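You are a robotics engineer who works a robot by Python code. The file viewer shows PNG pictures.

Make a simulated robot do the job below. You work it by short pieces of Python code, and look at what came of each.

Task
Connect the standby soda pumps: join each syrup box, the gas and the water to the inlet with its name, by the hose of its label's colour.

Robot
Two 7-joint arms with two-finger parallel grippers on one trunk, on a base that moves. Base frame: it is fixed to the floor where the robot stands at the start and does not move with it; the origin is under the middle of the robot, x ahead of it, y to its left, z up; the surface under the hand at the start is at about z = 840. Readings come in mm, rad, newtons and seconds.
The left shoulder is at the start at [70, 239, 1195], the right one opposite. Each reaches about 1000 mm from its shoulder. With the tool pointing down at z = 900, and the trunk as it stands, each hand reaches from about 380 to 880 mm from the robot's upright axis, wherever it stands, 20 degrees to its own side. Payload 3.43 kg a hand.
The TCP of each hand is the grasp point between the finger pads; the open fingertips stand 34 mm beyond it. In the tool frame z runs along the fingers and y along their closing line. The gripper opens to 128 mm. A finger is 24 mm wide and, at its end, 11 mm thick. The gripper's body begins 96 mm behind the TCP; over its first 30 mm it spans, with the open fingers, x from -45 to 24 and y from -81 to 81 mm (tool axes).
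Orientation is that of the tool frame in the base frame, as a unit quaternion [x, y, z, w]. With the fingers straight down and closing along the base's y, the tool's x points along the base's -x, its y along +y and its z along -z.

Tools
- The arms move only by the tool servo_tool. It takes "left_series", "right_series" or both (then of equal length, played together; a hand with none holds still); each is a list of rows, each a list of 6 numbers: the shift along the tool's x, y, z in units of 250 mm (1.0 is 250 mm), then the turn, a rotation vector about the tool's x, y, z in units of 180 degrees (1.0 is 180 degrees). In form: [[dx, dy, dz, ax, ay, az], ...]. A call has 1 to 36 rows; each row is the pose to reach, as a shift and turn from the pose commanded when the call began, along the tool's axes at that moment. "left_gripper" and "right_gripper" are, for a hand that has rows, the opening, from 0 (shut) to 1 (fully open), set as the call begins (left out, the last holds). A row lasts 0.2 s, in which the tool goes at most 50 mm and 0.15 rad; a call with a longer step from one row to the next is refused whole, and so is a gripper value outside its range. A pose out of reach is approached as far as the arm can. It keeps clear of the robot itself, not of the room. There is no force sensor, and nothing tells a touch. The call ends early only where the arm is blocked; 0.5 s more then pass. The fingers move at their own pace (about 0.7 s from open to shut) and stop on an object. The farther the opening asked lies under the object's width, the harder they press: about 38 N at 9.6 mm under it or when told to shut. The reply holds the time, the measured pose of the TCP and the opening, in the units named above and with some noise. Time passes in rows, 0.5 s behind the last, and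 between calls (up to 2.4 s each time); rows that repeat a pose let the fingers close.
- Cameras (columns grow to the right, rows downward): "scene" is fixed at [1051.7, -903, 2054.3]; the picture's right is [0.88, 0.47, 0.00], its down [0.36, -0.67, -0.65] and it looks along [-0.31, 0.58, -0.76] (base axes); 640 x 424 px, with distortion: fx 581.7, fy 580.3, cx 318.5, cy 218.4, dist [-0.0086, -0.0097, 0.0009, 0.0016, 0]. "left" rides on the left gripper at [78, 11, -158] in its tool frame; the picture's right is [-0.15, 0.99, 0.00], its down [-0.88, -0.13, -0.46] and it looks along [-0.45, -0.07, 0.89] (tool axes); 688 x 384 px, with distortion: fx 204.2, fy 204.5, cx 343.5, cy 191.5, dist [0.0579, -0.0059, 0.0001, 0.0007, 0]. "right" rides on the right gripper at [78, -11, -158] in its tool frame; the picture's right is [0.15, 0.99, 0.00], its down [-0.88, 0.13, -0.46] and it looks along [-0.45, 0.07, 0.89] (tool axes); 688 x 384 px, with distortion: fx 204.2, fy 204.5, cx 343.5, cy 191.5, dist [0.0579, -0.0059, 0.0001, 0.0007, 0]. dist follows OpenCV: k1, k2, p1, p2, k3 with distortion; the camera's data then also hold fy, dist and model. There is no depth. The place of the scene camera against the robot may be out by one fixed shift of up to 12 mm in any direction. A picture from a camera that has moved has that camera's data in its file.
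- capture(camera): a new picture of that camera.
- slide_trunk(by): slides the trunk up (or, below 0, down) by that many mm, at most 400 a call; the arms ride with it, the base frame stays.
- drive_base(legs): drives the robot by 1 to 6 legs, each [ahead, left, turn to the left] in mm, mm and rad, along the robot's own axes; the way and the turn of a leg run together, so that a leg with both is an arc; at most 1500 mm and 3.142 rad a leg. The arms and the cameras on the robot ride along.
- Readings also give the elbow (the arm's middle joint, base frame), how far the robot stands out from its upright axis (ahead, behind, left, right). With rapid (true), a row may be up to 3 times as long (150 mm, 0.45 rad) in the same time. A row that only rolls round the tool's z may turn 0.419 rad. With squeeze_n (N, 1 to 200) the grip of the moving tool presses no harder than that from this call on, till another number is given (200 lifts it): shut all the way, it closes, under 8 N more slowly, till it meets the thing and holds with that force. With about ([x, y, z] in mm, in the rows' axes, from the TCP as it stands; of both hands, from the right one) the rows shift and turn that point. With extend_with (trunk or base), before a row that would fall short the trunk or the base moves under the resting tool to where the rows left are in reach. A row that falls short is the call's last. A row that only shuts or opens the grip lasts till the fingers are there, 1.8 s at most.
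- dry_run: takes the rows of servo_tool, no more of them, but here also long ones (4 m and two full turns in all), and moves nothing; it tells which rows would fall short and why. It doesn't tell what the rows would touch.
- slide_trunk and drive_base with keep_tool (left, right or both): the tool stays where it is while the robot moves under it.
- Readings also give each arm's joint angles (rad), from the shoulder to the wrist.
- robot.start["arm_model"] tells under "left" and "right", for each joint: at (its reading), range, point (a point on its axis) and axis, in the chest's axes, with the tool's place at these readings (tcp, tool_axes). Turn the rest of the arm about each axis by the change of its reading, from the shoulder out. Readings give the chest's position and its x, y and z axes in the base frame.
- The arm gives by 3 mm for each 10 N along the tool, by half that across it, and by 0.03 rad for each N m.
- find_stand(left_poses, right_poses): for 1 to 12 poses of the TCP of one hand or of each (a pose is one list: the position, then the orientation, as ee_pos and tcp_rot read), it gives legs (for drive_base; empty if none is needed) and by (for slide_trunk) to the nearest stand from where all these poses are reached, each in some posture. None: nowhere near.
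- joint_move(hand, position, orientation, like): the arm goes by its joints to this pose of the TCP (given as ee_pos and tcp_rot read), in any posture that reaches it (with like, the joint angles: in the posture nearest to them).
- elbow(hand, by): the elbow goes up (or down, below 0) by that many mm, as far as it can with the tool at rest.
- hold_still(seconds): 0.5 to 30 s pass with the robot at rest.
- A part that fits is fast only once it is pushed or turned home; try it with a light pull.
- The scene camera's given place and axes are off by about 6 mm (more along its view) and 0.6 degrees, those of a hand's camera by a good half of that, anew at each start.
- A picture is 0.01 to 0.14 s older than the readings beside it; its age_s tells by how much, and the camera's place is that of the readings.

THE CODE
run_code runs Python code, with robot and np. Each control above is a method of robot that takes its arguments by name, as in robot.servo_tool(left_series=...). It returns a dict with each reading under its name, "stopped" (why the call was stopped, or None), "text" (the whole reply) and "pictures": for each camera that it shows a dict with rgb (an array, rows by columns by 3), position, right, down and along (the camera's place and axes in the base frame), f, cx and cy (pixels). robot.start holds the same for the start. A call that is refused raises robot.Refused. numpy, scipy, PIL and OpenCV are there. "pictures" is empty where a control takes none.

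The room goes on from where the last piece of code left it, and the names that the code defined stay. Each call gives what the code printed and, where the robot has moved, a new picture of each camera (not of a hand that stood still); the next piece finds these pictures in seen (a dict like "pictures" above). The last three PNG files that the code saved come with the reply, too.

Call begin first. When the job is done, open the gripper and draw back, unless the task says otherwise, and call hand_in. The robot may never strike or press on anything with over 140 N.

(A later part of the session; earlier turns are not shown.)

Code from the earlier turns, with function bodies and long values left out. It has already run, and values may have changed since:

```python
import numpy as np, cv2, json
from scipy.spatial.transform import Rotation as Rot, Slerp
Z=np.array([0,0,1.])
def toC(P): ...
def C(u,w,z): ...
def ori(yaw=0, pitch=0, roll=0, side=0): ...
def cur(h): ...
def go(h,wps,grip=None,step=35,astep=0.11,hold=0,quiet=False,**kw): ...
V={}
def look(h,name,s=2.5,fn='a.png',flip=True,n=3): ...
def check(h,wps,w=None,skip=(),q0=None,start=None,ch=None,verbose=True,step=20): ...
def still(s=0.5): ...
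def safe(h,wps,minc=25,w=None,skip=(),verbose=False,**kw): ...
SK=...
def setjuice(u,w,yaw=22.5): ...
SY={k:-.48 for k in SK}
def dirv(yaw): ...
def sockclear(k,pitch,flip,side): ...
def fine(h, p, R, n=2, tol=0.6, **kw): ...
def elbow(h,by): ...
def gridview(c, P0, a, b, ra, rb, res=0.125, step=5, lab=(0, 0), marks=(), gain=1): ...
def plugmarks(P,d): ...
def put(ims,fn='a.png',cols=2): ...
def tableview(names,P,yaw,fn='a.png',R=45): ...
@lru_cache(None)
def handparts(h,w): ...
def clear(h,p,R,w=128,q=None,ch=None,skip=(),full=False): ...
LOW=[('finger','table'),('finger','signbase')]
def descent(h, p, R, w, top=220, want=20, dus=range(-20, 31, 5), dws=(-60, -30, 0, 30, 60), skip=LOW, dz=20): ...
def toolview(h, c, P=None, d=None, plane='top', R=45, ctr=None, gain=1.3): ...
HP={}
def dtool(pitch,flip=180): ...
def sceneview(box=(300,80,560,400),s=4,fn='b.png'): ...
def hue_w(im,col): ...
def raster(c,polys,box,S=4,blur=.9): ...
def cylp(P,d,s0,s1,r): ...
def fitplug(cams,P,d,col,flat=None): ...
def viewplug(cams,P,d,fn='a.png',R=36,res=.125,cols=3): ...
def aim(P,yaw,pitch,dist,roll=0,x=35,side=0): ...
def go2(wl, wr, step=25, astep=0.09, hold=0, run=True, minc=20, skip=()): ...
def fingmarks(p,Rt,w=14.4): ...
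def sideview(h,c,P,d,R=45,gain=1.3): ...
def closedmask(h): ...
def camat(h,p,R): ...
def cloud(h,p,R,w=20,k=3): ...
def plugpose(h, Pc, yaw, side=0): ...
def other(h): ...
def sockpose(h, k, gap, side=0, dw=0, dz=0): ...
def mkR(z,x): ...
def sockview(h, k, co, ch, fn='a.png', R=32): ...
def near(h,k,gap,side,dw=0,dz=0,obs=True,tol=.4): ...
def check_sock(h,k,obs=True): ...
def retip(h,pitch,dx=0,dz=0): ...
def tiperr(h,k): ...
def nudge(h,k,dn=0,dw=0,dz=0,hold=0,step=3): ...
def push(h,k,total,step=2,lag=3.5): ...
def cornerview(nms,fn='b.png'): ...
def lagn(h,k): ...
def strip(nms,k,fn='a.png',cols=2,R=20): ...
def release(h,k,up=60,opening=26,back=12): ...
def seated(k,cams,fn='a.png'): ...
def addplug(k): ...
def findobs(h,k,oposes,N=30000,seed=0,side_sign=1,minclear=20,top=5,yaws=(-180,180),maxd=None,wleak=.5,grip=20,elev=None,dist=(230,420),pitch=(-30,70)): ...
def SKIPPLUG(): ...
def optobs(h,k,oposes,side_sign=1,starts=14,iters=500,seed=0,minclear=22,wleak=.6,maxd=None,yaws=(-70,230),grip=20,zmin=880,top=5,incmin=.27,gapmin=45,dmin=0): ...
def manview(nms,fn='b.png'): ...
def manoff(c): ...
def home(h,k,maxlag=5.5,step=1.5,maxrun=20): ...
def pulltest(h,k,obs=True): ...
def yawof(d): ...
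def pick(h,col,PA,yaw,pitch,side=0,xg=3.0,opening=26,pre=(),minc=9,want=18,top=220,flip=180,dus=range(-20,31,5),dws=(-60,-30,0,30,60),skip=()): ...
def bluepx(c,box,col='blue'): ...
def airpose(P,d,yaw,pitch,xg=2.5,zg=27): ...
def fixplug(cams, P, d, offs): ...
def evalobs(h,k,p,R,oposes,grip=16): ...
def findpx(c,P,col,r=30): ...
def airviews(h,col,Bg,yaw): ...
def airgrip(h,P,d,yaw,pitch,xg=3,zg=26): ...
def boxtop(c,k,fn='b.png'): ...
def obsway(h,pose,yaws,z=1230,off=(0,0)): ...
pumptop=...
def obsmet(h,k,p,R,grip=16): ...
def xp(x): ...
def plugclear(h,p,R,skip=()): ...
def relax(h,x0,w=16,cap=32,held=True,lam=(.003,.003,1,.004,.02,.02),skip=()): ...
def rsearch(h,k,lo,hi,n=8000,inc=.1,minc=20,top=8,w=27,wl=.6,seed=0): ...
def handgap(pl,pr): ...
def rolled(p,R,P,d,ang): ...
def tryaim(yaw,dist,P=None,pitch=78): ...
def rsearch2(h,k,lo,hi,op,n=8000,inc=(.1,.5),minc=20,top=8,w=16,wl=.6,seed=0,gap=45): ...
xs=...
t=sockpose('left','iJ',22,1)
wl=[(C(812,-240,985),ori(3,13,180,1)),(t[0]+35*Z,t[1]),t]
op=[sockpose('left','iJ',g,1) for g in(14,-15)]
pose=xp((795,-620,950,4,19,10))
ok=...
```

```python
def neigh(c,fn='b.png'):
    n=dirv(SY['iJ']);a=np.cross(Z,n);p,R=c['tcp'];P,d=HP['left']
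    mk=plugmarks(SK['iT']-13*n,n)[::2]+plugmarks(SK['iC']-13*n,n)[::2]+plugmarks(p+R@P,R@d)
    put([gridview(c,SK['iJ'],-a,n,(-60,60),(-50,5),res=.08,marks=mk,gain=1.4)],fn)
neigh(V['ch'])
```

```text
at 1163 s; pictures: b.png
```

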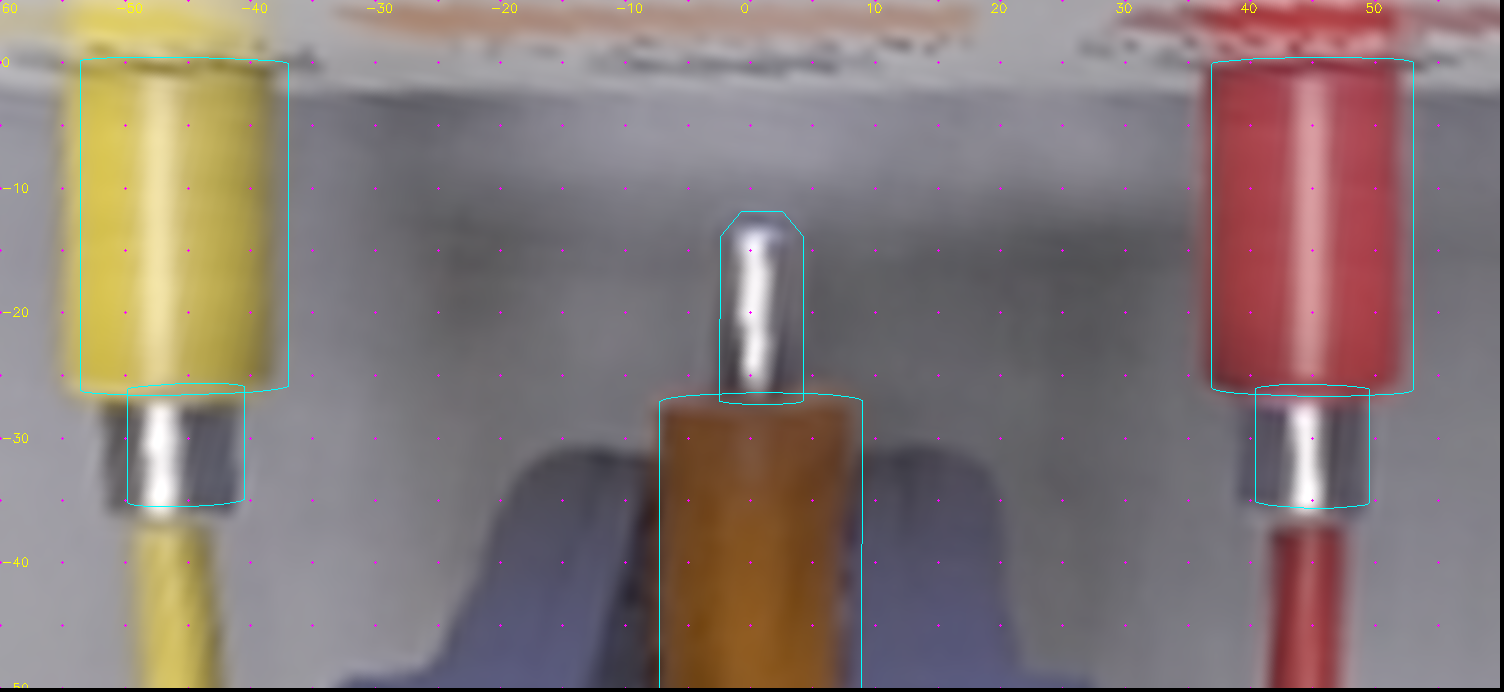

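```python
near('left','iJ',3,1,0.6,0.2);neigh(V['ch'])
```

```text
by readings: gap 3.3 dw 0.2 dz 1.7  yaw -0.1 pitch 0.2
ring seen off by [ 0.1  8.  -5.9] 0.84
left C=[ 834.7 -228.   920.1] w=14.7 elbowC=[ 561.6  -30.6 1321. ] q=[1.28, 0.38, -1.91, 1.17, 1.24, -0.93, -2.16] err=[ 0.2 -0.5  1.2] ang=0.2
at 1166 s; pictures: scene, left, a.png, b.png
```

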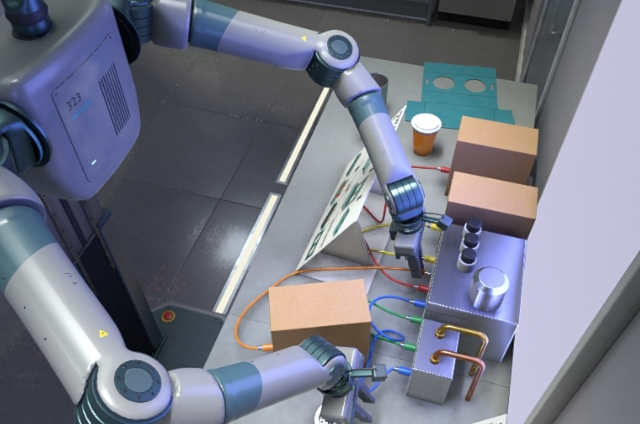

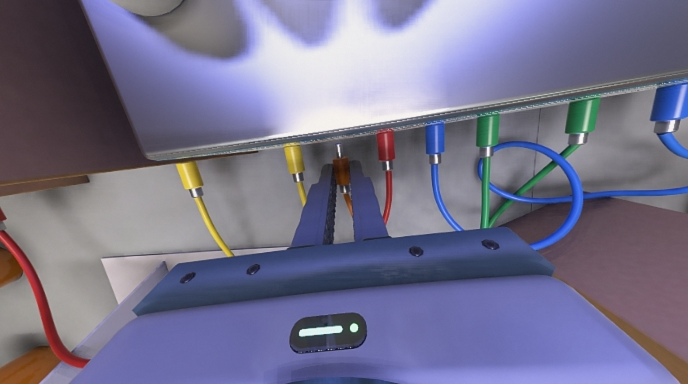

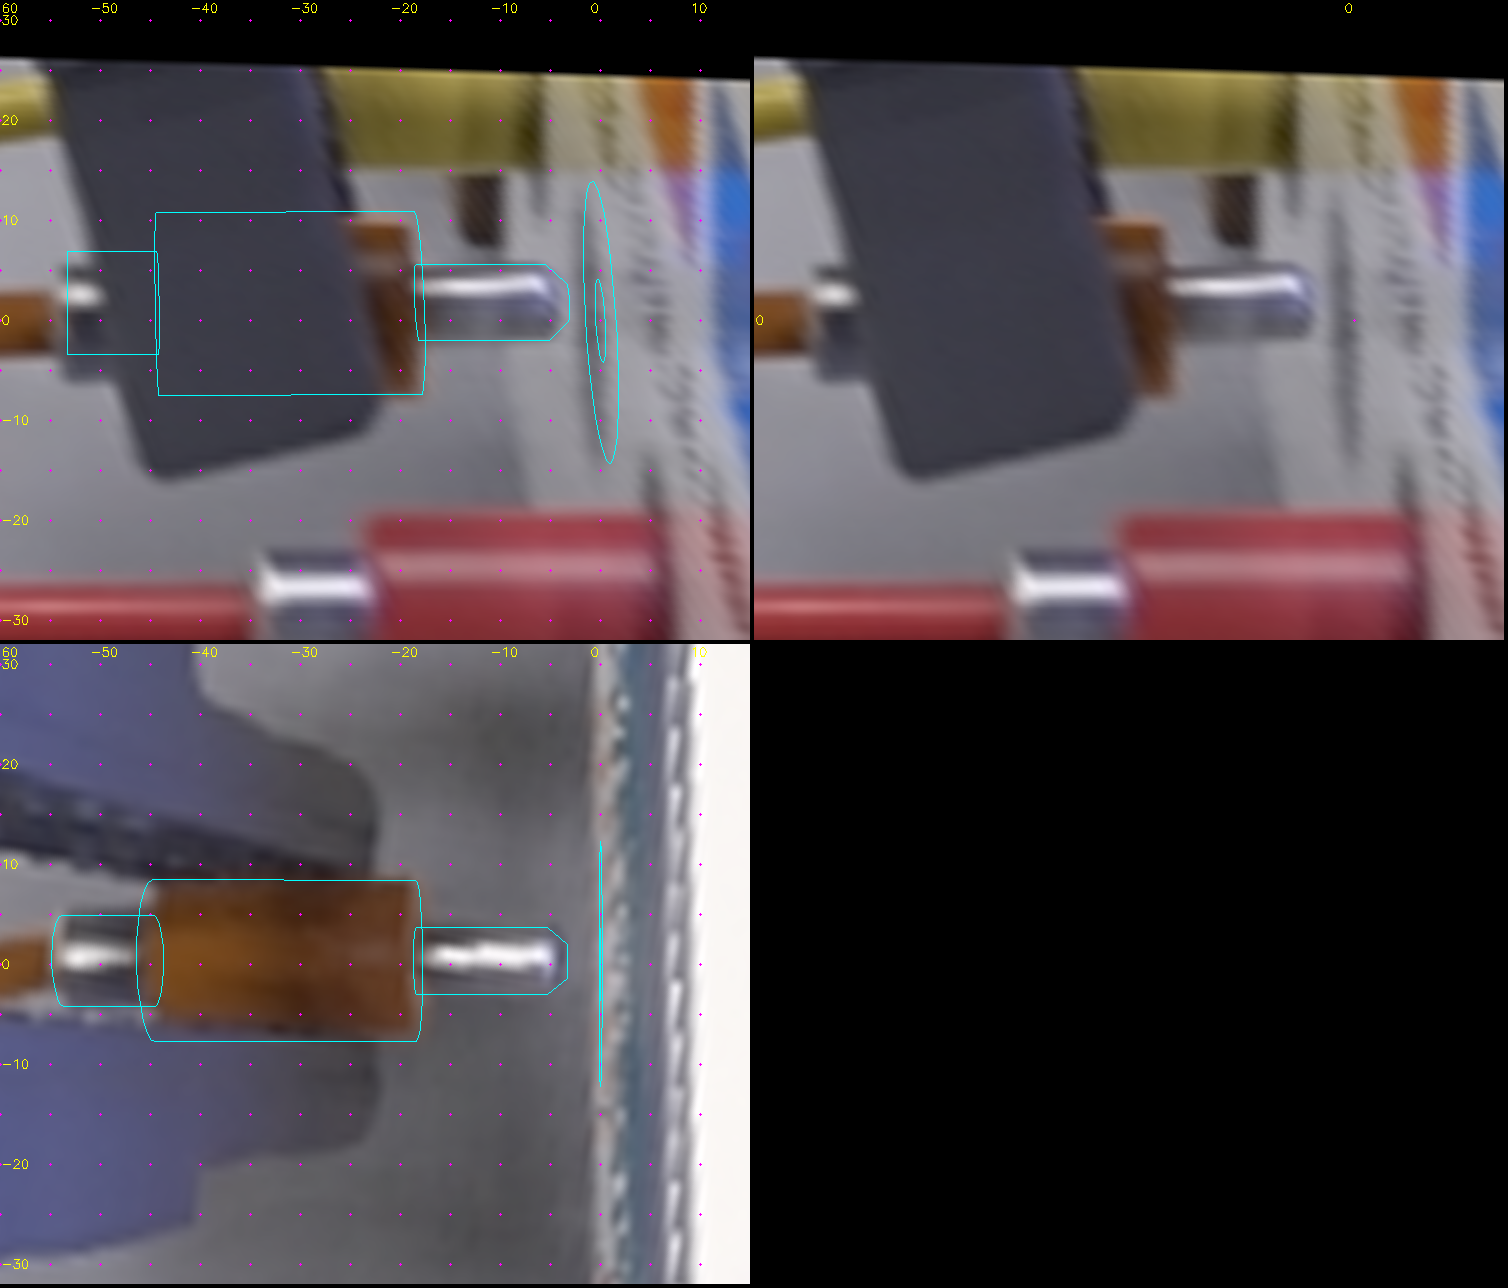

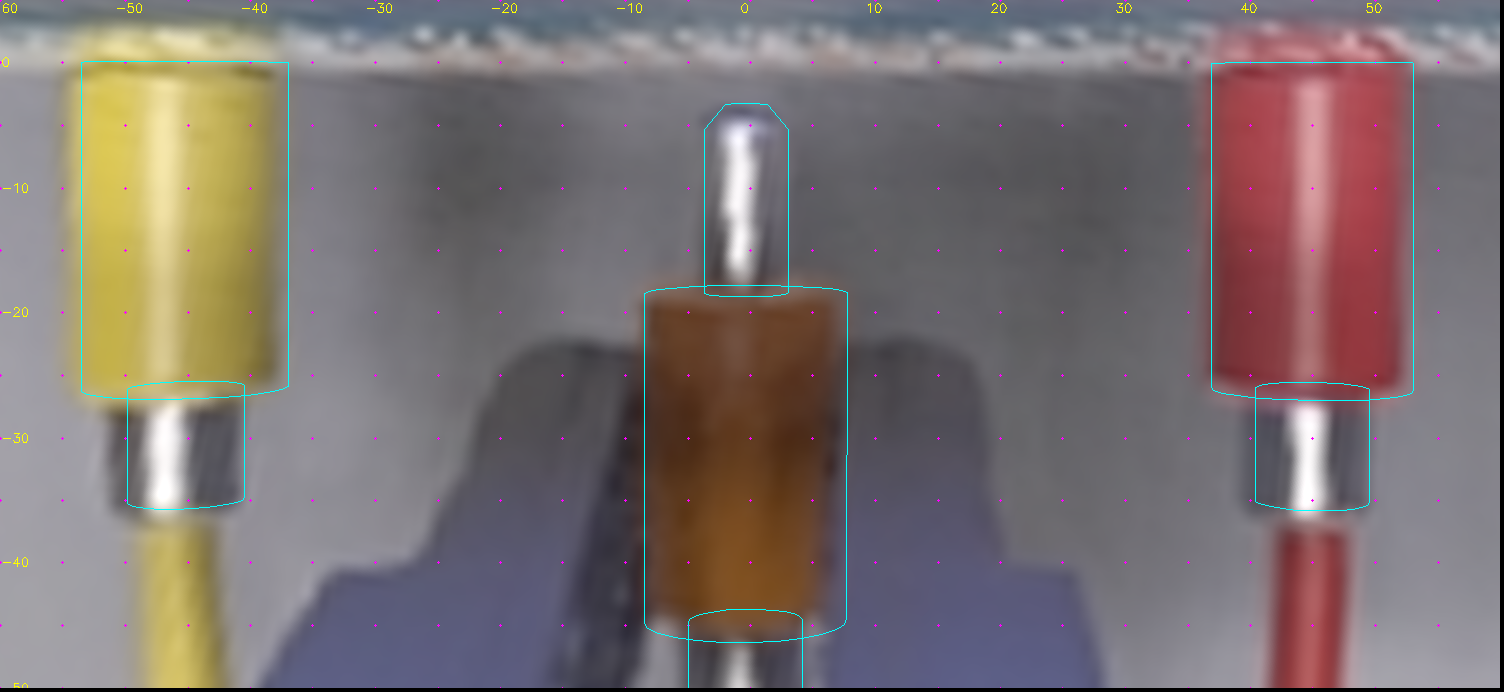

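```python
p,R=cur('left');P,d=HP['left'];tip=p+R@(P+28*d);a=np.cross(Z,dirv(SY['iJ']))
Q=Rot.from_rotvec(np.radians(2.0)*a).as_matrix()
t=(tip+Q@(p-tip)-2.2*Z+0.2*a,Q@R);retip('left',11)
print(toC(t[1]@HP['left'][1]*100),clear('left',t[0]+18*dirv(0),t[1],16,skip=LOW+[('finger','pump')],full=True))
go('left',t,step=2,astep=.02,hold=2);still();check_sock('left','iJ');neigh(V['ch'])
```

```text
[100.   -0.9  -0. ] [(16.8, 'body', 'pump'), (17.1, 'finger', 'plug_iT'), (18.7, 'finger', 'plug_iC'), (27.7, 'cam', 'heads')]
left C=[ 835.9 -227.6  918.2] w=14.7 elbowC=[ 558.1  -37.  1318.2] q=[1.27, 0.37, -1.89, 1.12, 1.31, -0.95, -2.23] err=[ 0.4 -0.3  0.1] ang=0.4
by readings: gap 3.5 dw 0.2 dz -1.9  yaw -0.1 pitch -0.2
ring seen off by [ 0.1  8.5 -6.4] 0.76
left C=[ 835.9 -227.6  918. ] w=14.7 elbowC=[ 558.1  -37.  1318.2] q=[1.27, 0.37, -1.89, 1.12, 1.31, -0.95, -2.23] err=[ 0.4 -0.3 -0.1] ang=0.4
at 1168 s; pictures: scene, a.png, b.png
```

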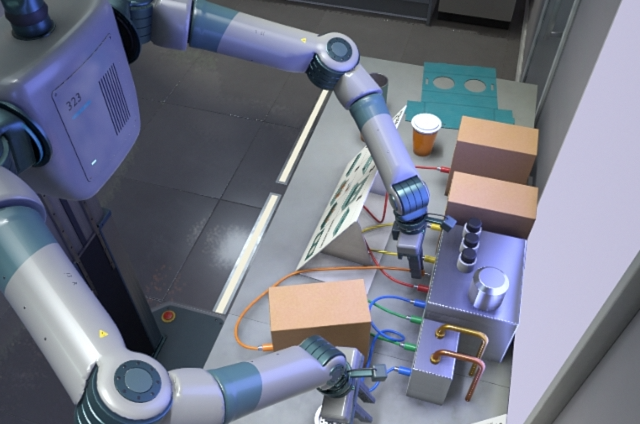

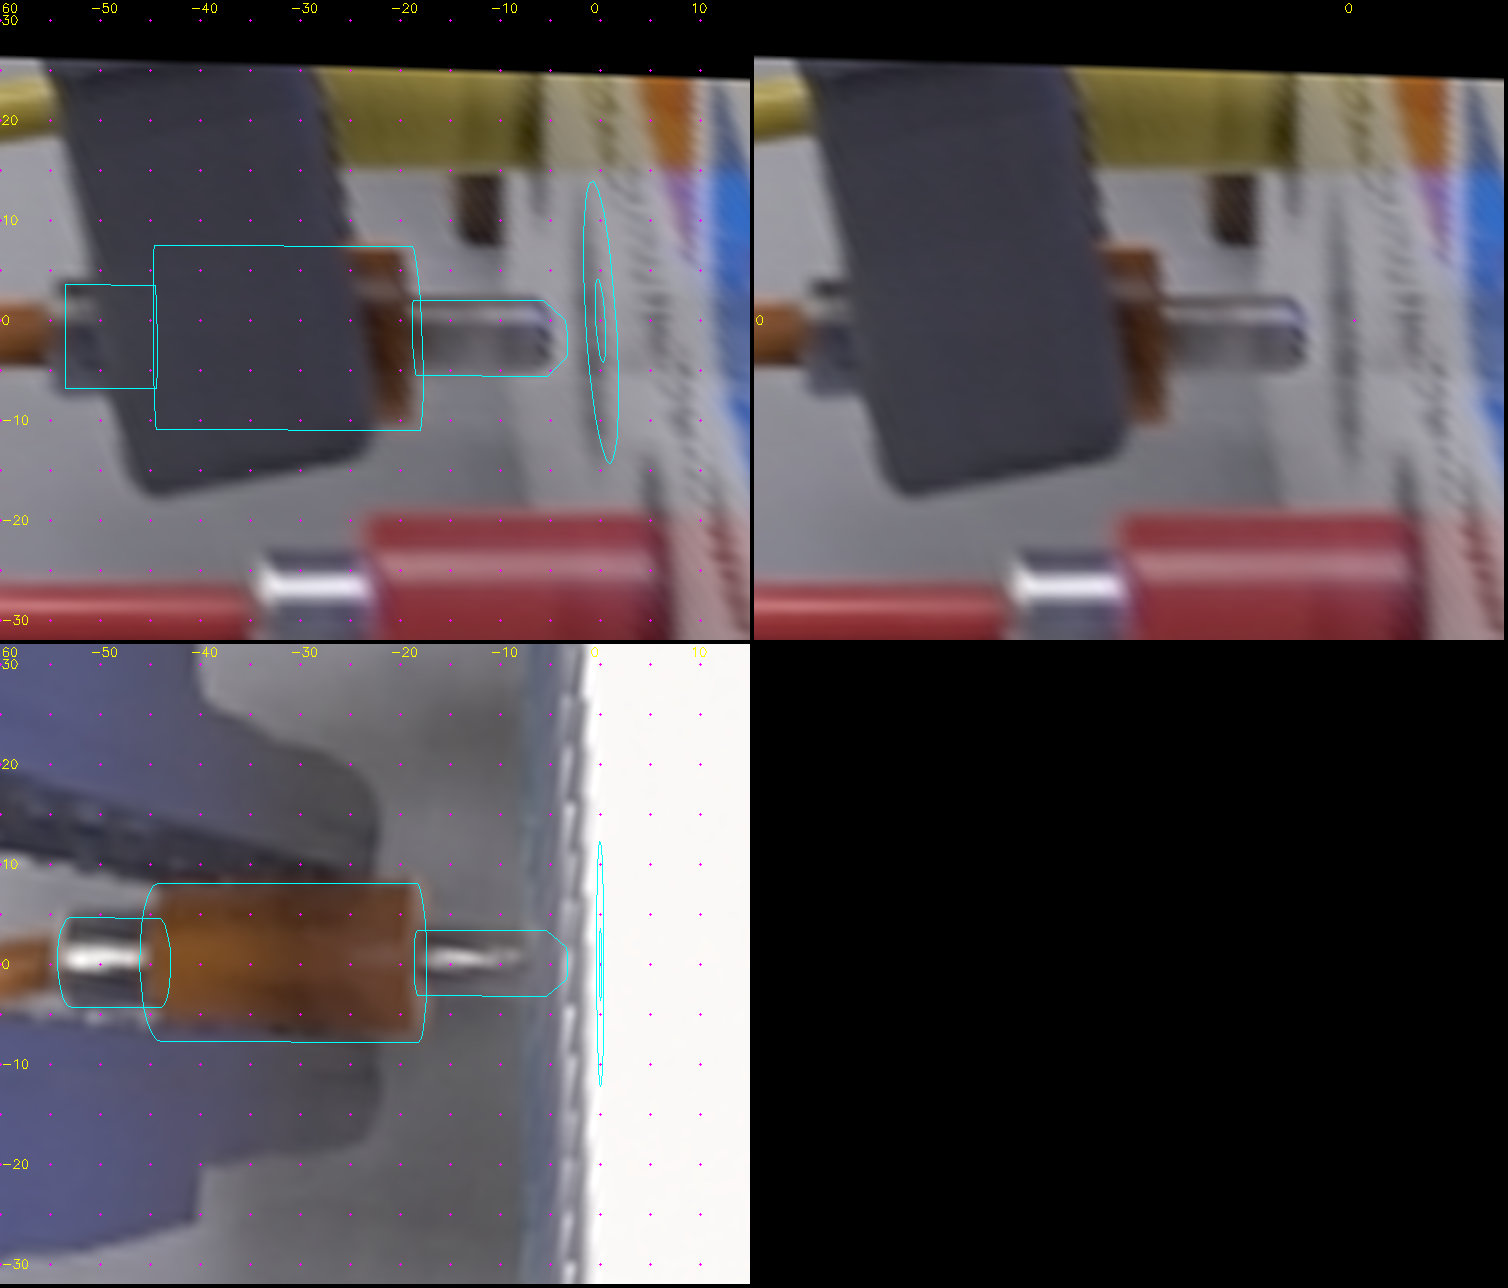

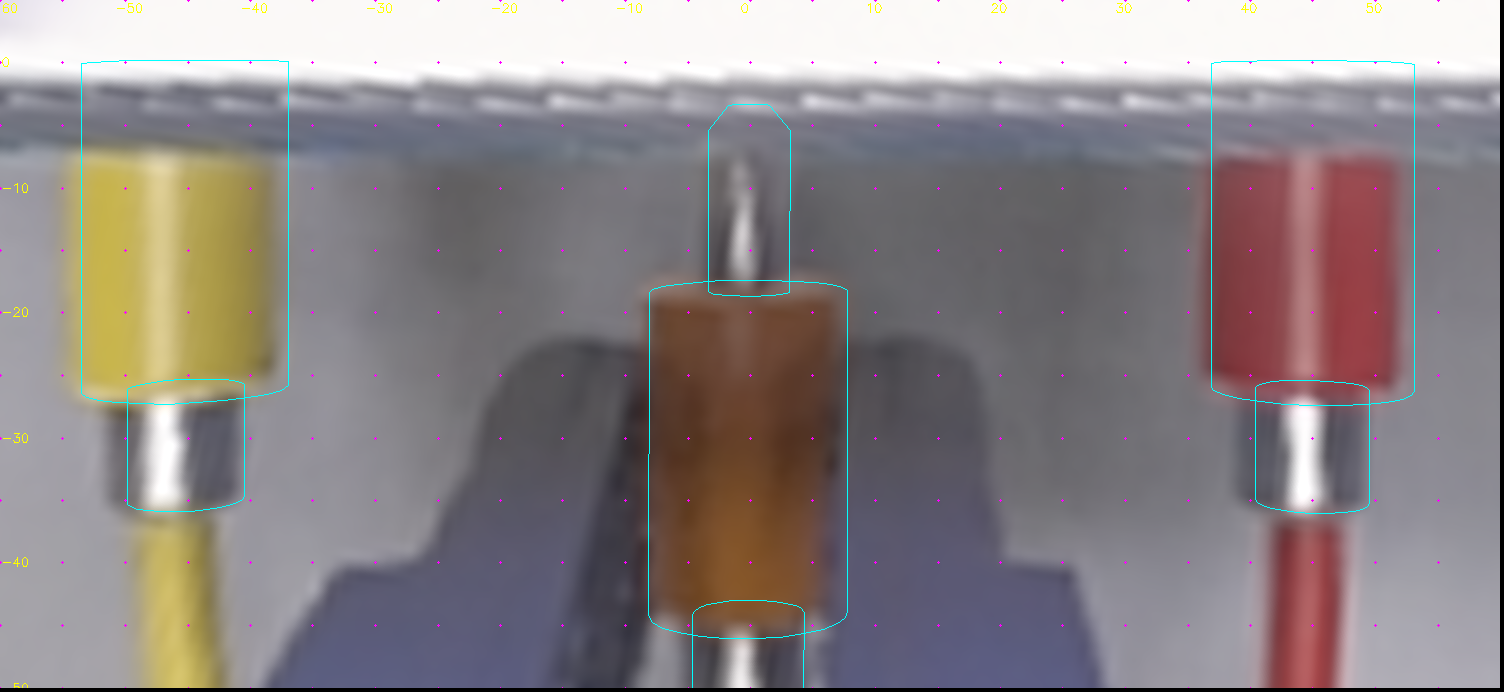

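```python
nudge('left','iJ',0,0.4,0.2,hold=1)
ok=push('left','iJ',10.5,step=1.5,lag=2.8)
check_sock('left','iJ')
```

```text
cmd 1.2 gap,dw,dz [ 1.   2.2 -1.7] lag -0.2 14.7
cmd -0.3 gap,dw,dz [ 0.   0.3 -1.7] lag 0.4 14.7
cmd -1.8 gap,dw,dz [-0.5  2.1 -0.3] lag 1.3 14.7
cmd -3.3 gap,dw,dz [-2.2  1.4 -0.2] lag 1.1 14.7
cmd -4.8 gap,dw,dz [-2.3  1.5 -0.1] lag 2.5 14.7
cmd -6.3 gap,dw,dz [-3.6  1.4  0.3] lag 2.7 14.7
cmd -7.8 gap,dw,dz [-4.3  0.  -1.3] lag 3.5 14.7
by readings: gap -4.6 dw 0.1 dz -0.8  yaw -0.1 pitch -0.2
ring seen off by [ 0.   5.1 -5.1] 0.56
left C=[ 843.  -227.9  919. ] w=14.7 elbowC=[ 561.7  -42.1 1314.4] q=[1.27, 0.35, -1.88, 1.07, 1.33, -0.96, -2.28] err=[-3.  -1.   0.7] ang=0.4
at 1172 s; pictures: scene, left, a.png
```

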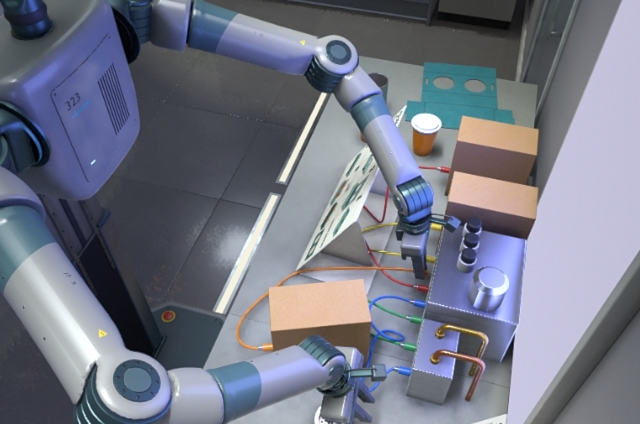

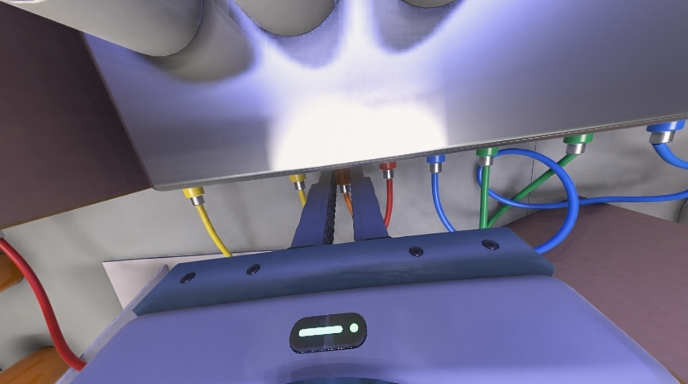

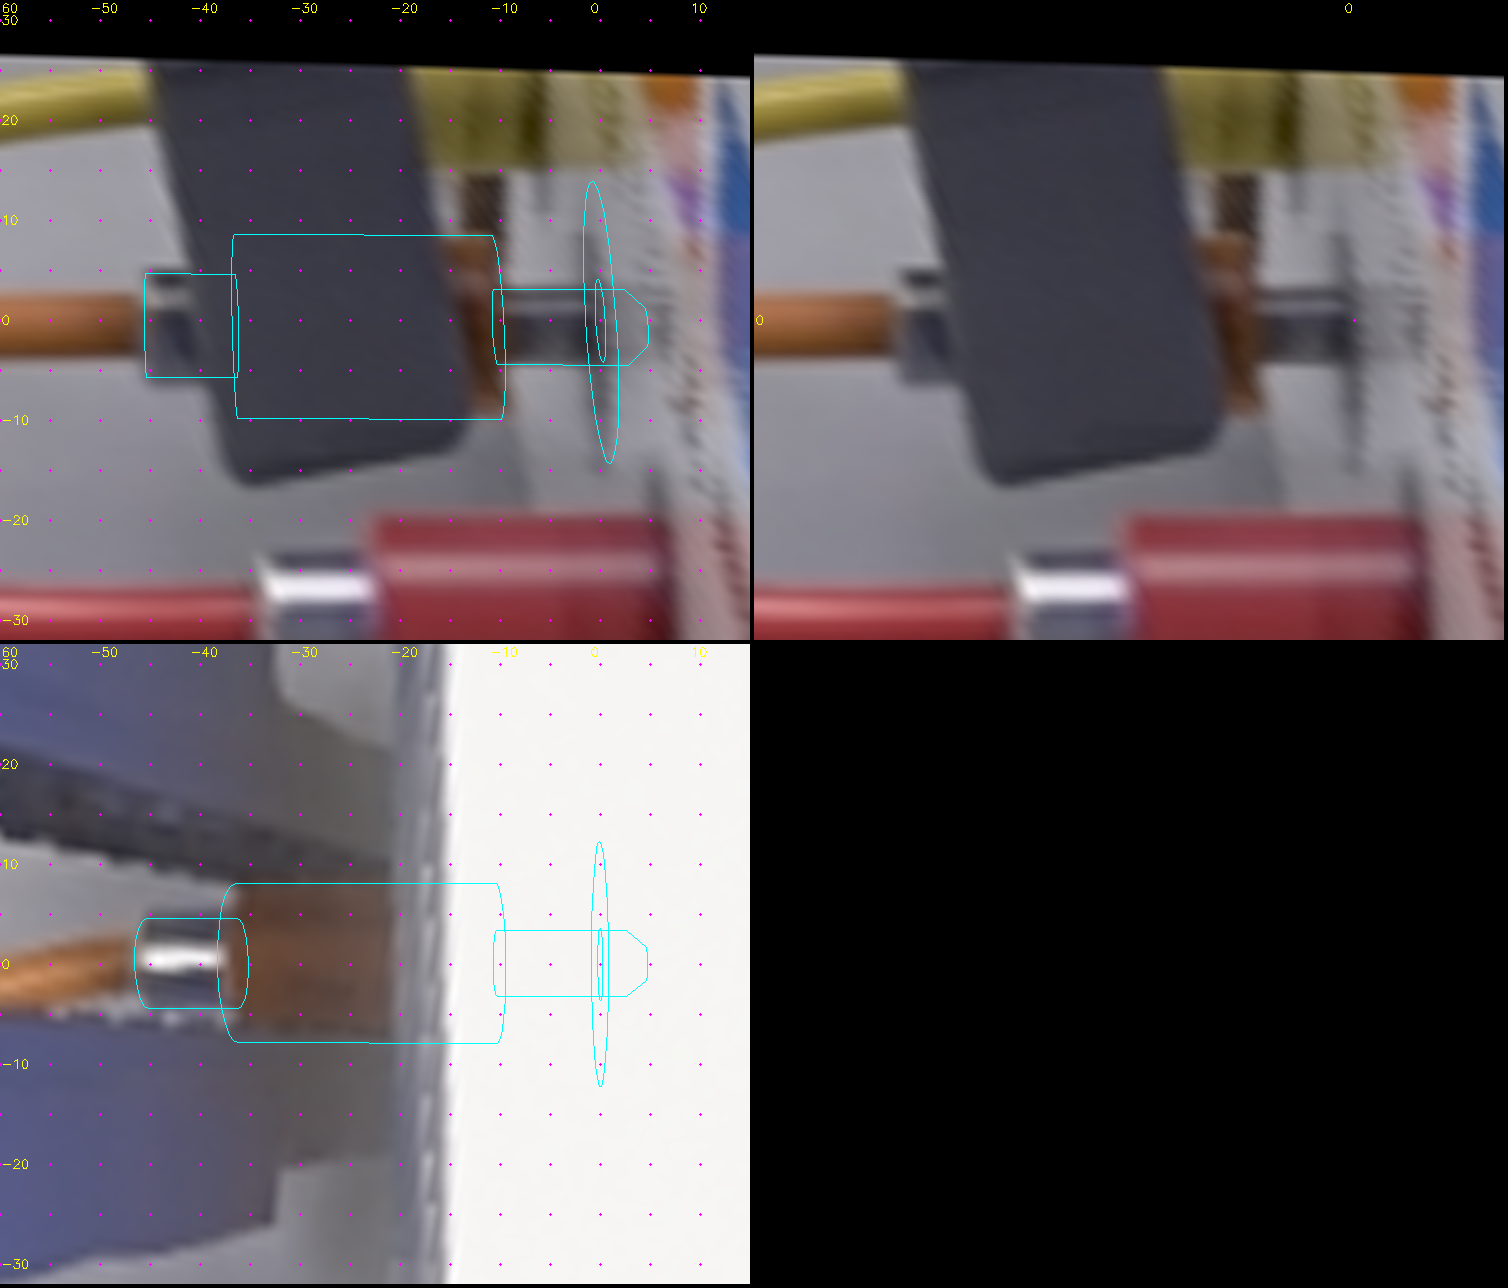

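```python
home('left','iJ',maxlag=6.3,maxrun=15);check_sock('left','iJ')
```

```text
gap,dw,dz [-8.8 -0.5 -1.3] lag 0.0
gap,dw,dz [-9.1 -0.5 -1.3] lag 1.2
gap,dw,dz [-8.7  0.5  0.1] lag 3.1
gap,dw,dz [-8.9 -0.2 -1.1] lag 4.3
gap,dw,dz [-10.8   0.5  -0. ] lag 3.7
gap,dw,dz [-13.4   0.7  -1.1] lag 2.8
gap,dw,dz [-13.8   0.7  -1. ] lag 3.8
gap,dw,dz [-14.2   1.9   0.3] lag 4.9
gap,dw,dz [-14.2   1.9   0.2] lag 6.3
gap,dw,dz [-14.2   1.9   0.1] lag 7.7
by readings: gap -13.8 dw 0.9 dz 0.0  yaw -0.0 pitch -1.0
ring seen off by [ 0.   5.9 -5.9] 0.51
left C=[ 853.3 -226.3  920.9] w=14.7 elbowC=[ 565.3  -63.9 1313.8] q=[1.26, 0.3, -1.88, 0.96, 1.39, -0.96, -2.36] err=[-7.7  0.8  2.6] ang=1.1
at 1177 s; pictures: scene, left, a.png
```

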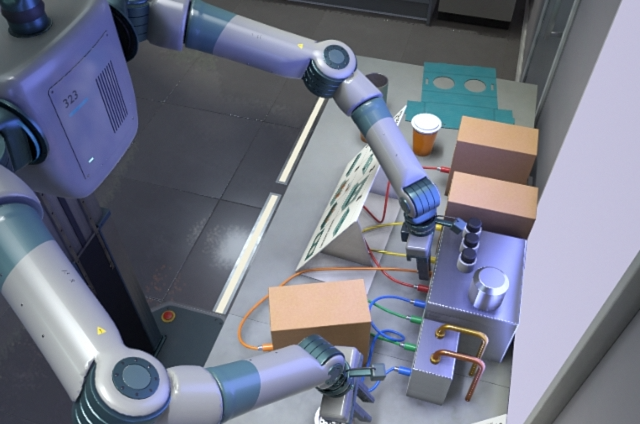

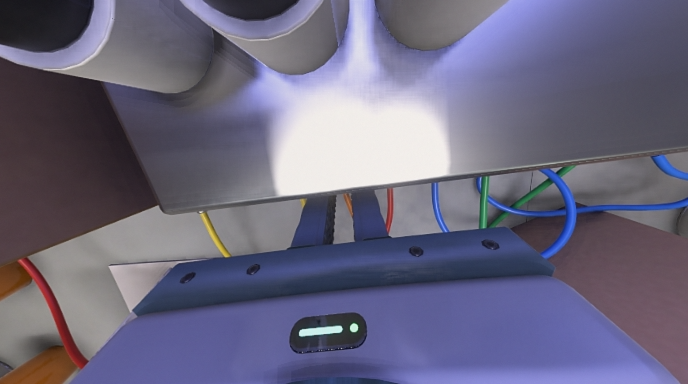

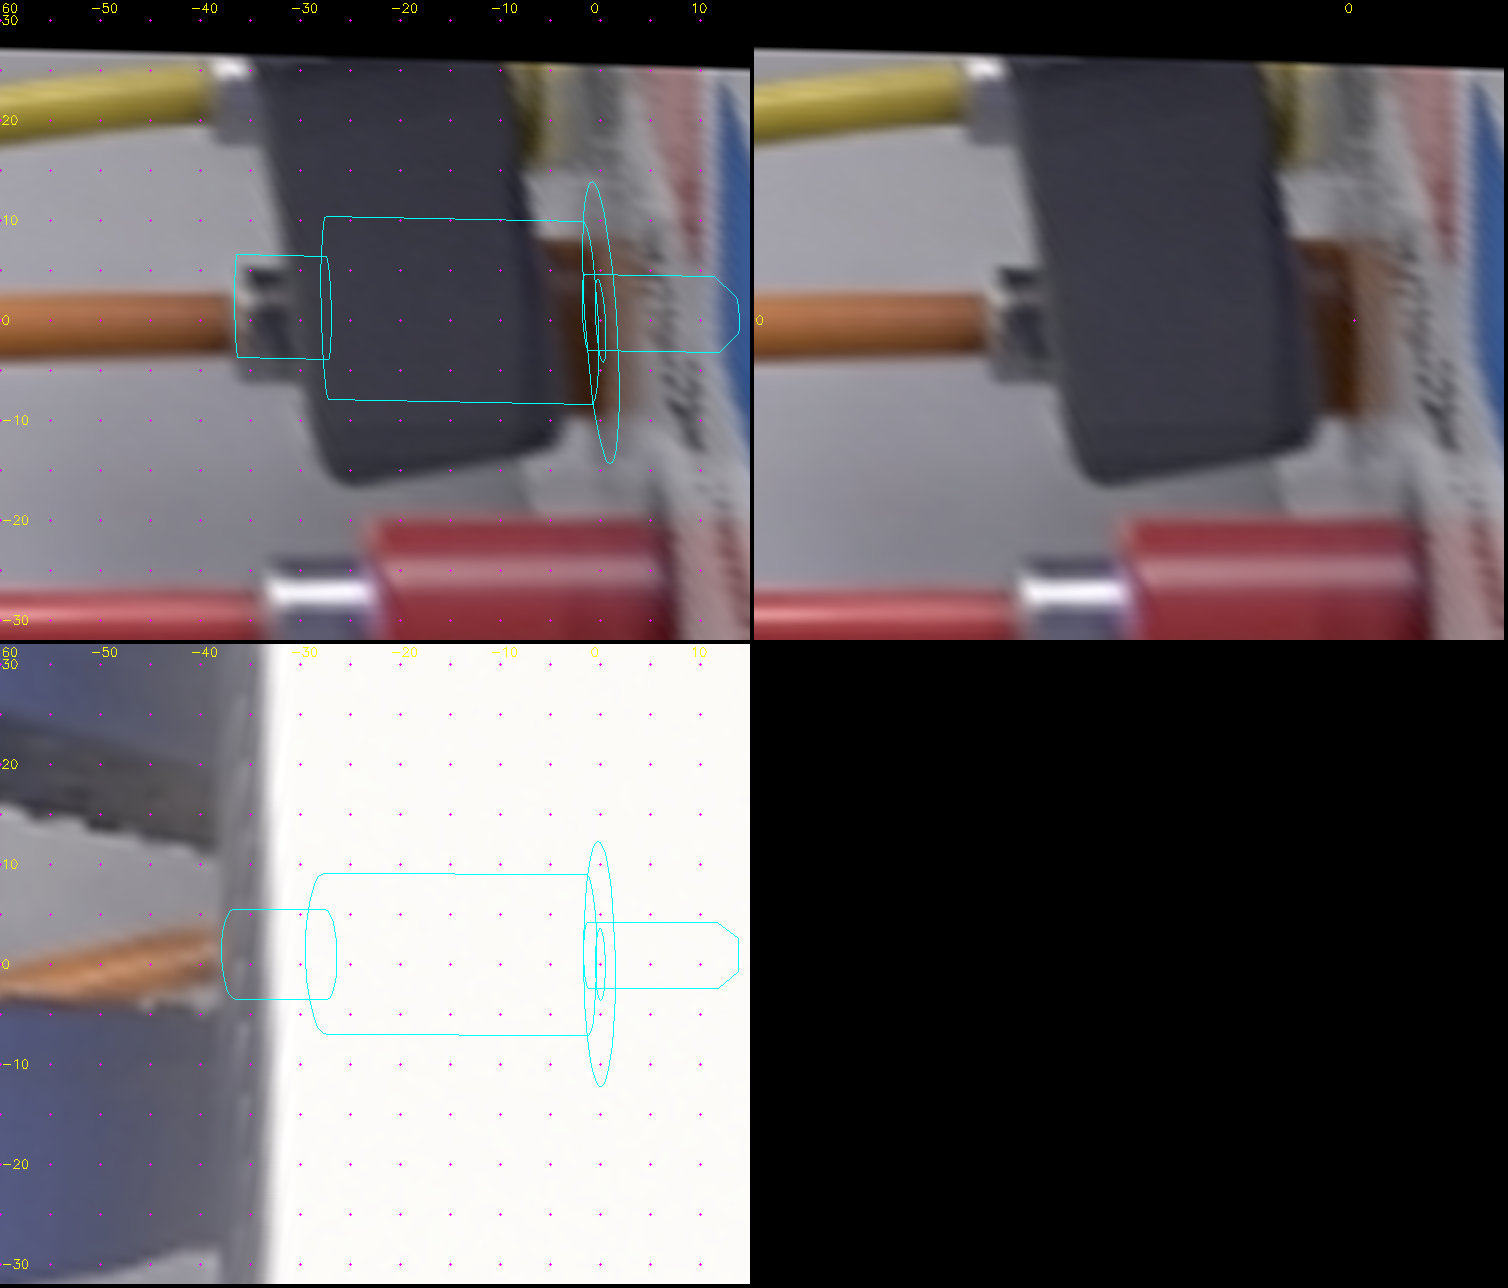

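```python
pulltest('left','iJ')
```

```text
pull: moved 0.1 lag -1.8
back [-14.1   1.8   0.3] 1.4080794076387442
at 1179 s; pictures: scene, b.png
```

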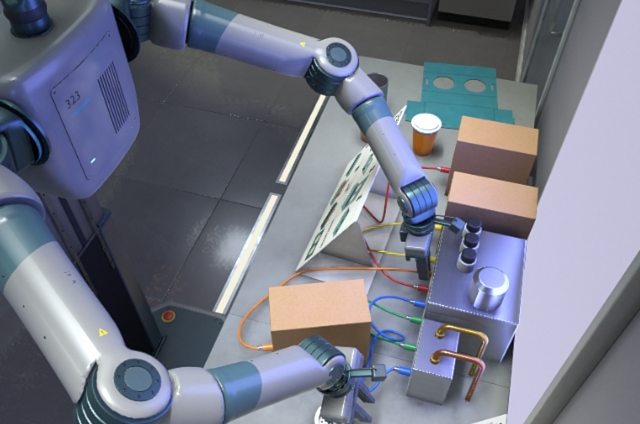

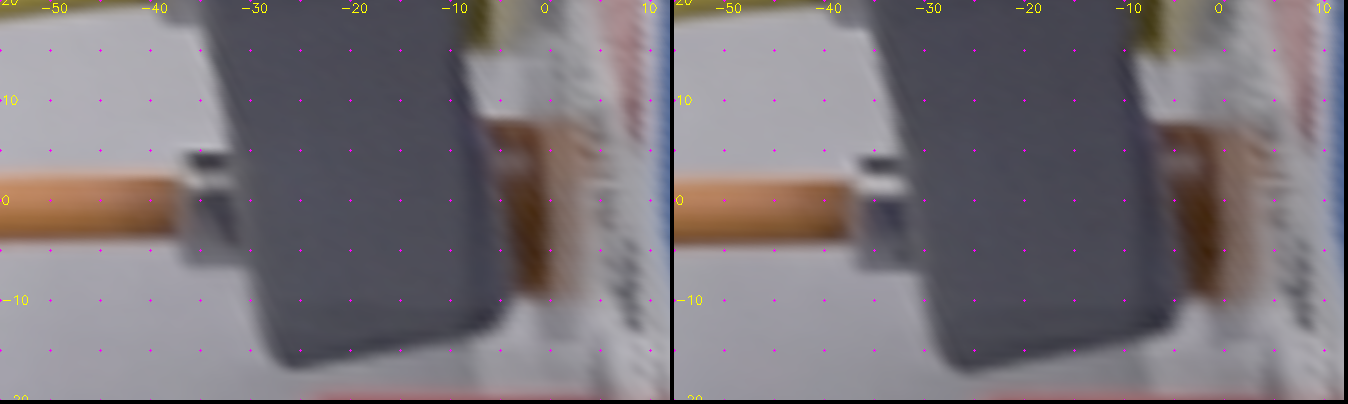

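```python
release('left','iJ',up=60,back=14);addplug('iJ');still()
cl=look('left','cl',fn=None);cr=look('right','cr',fn=None)
n=dirv(SY['iC']);a=np.cross(Z,n)
ks=['tonic','iT','iJ','iC','iW','iG','gas','water'];mk=[]
for k in ks: mk+=plugmarks(SK[k]-13*n,n)[::2]
put([gridview(cl,SK['iC'],-a,n,(-120,120),(-50,10),res=.16,marks=mk,gain=1.4,step=10),gridview(cl,SK['iC'],-a,n,(-120,120),(-50,10),res=.16,gain=1.4,step=1000)],'a.png',1)
seated('gas',[cr],'b.png');seated('water',[cr],'c.png')
```

```text
left C=[ 827.  -228.8  977. ] w=26.6 elbowC=[ 567.4  -10.8 1362.3] q=[1.38, 0.42, -1.91, 1.29, 1.32, -1.02, -2.15] err=[ 1.4 -1.  -0.1] ang=0.3
view off the face by 11 deg
view off the face by 12 deg
at 1183 s; pictures: scene, left, a.png, b.png, c.png
```

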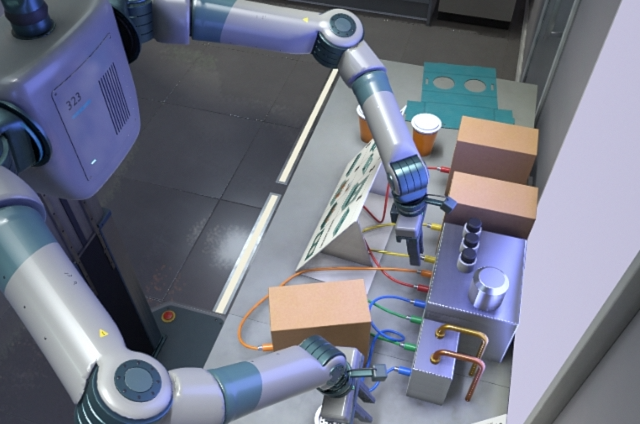

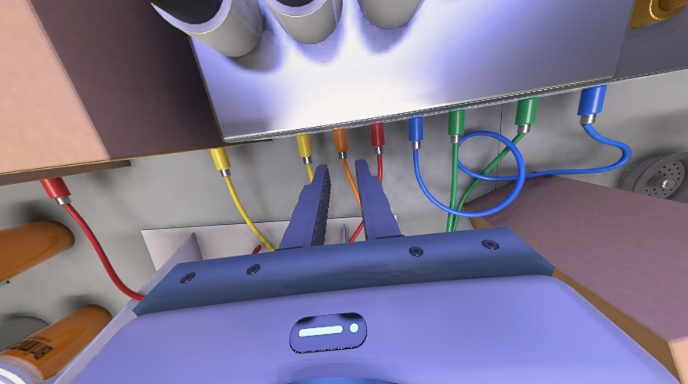

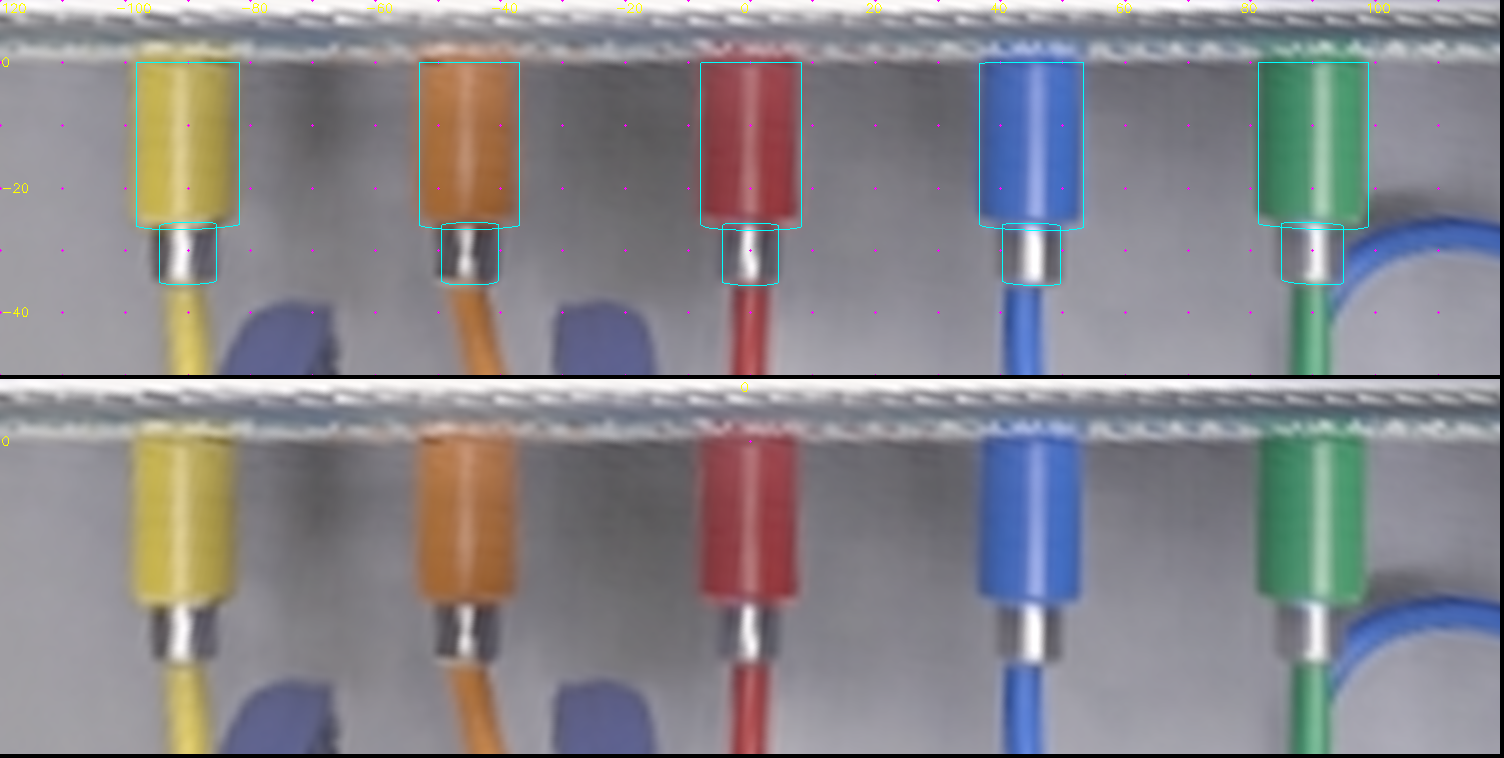

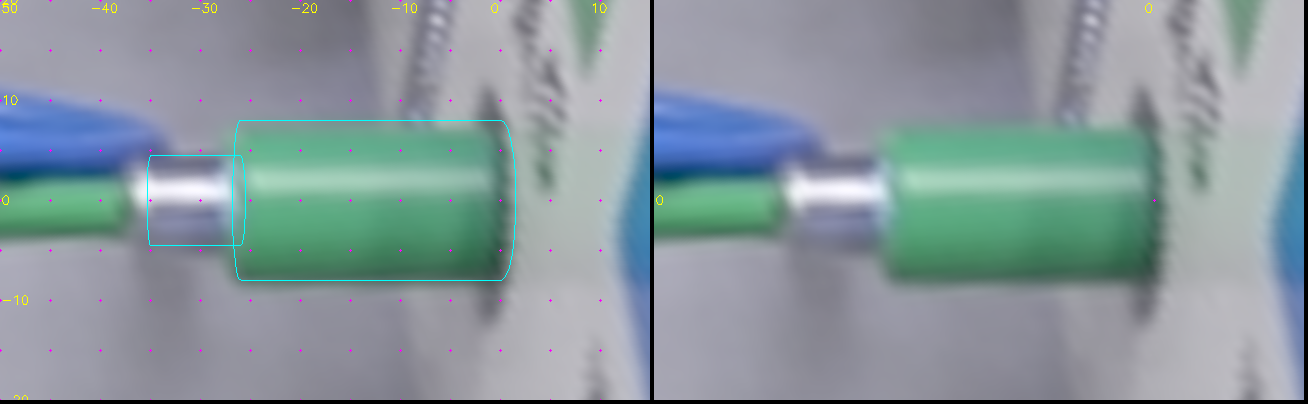

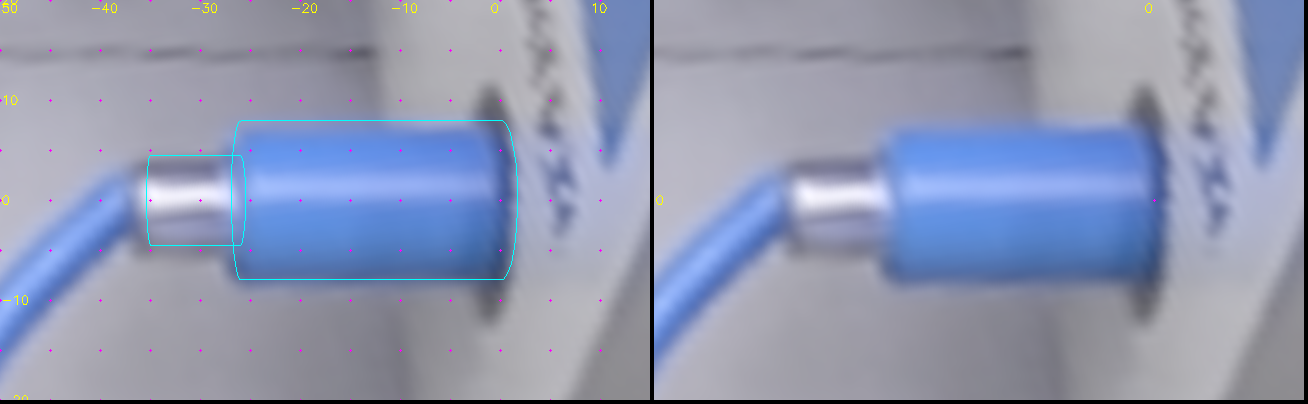

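```python
seated('tonic',[cl],'a.png');seated('cola',[cl],'b.png')
p,R=cur('left')
ok=safe('left',[(p-60*R[:,2]+C(5,0,0),R),(C(810,-228,1130),ori(0,10,180)),(C(770,-228,1220),ori(0,15,180))],minc=20,skip=LOW,step=20)
p,R=cur('right')
ok2=safe('right',[(p+100*Z,R),(C(760,-650,1220),ori(0,15,180))],minc=20,skip=LOW,step=25)
still();c=look('left','fin',fn=None)
P0_=SK['iC'];n=dirv(SY['iC']);a=np.cross(Z,n)
put([gridview(c,P0_,-a,Z,(-270,270),(-55,170),res=.36,gain=1.2,step=10000)],'c.png')
```

```text
view off the face by 0 deg
view off the face by -1 deg
left C=[ 770.3 -227.6 1220.6] w=26.6 elbowC=[ 534.5   62.3 1504.2] q=[1.74, 0.62, -1.81, 1.78, 1.43, -1.31, -1.95] err=[0.3 0.4 0.6] ang=0.4
right C=[ 761.2 -649.6 1221. ] w=26.4 elbowC=[ 492.  -914.3 1526.4] q=[1.84, 0.76, -1.95, 1.84, -1.68, 1.21, 1.1] err=[1.2 0.4 1. ] ang=0.2
at 1190 s; pictures: scene, right, left, a.png, b.png, c.png
```

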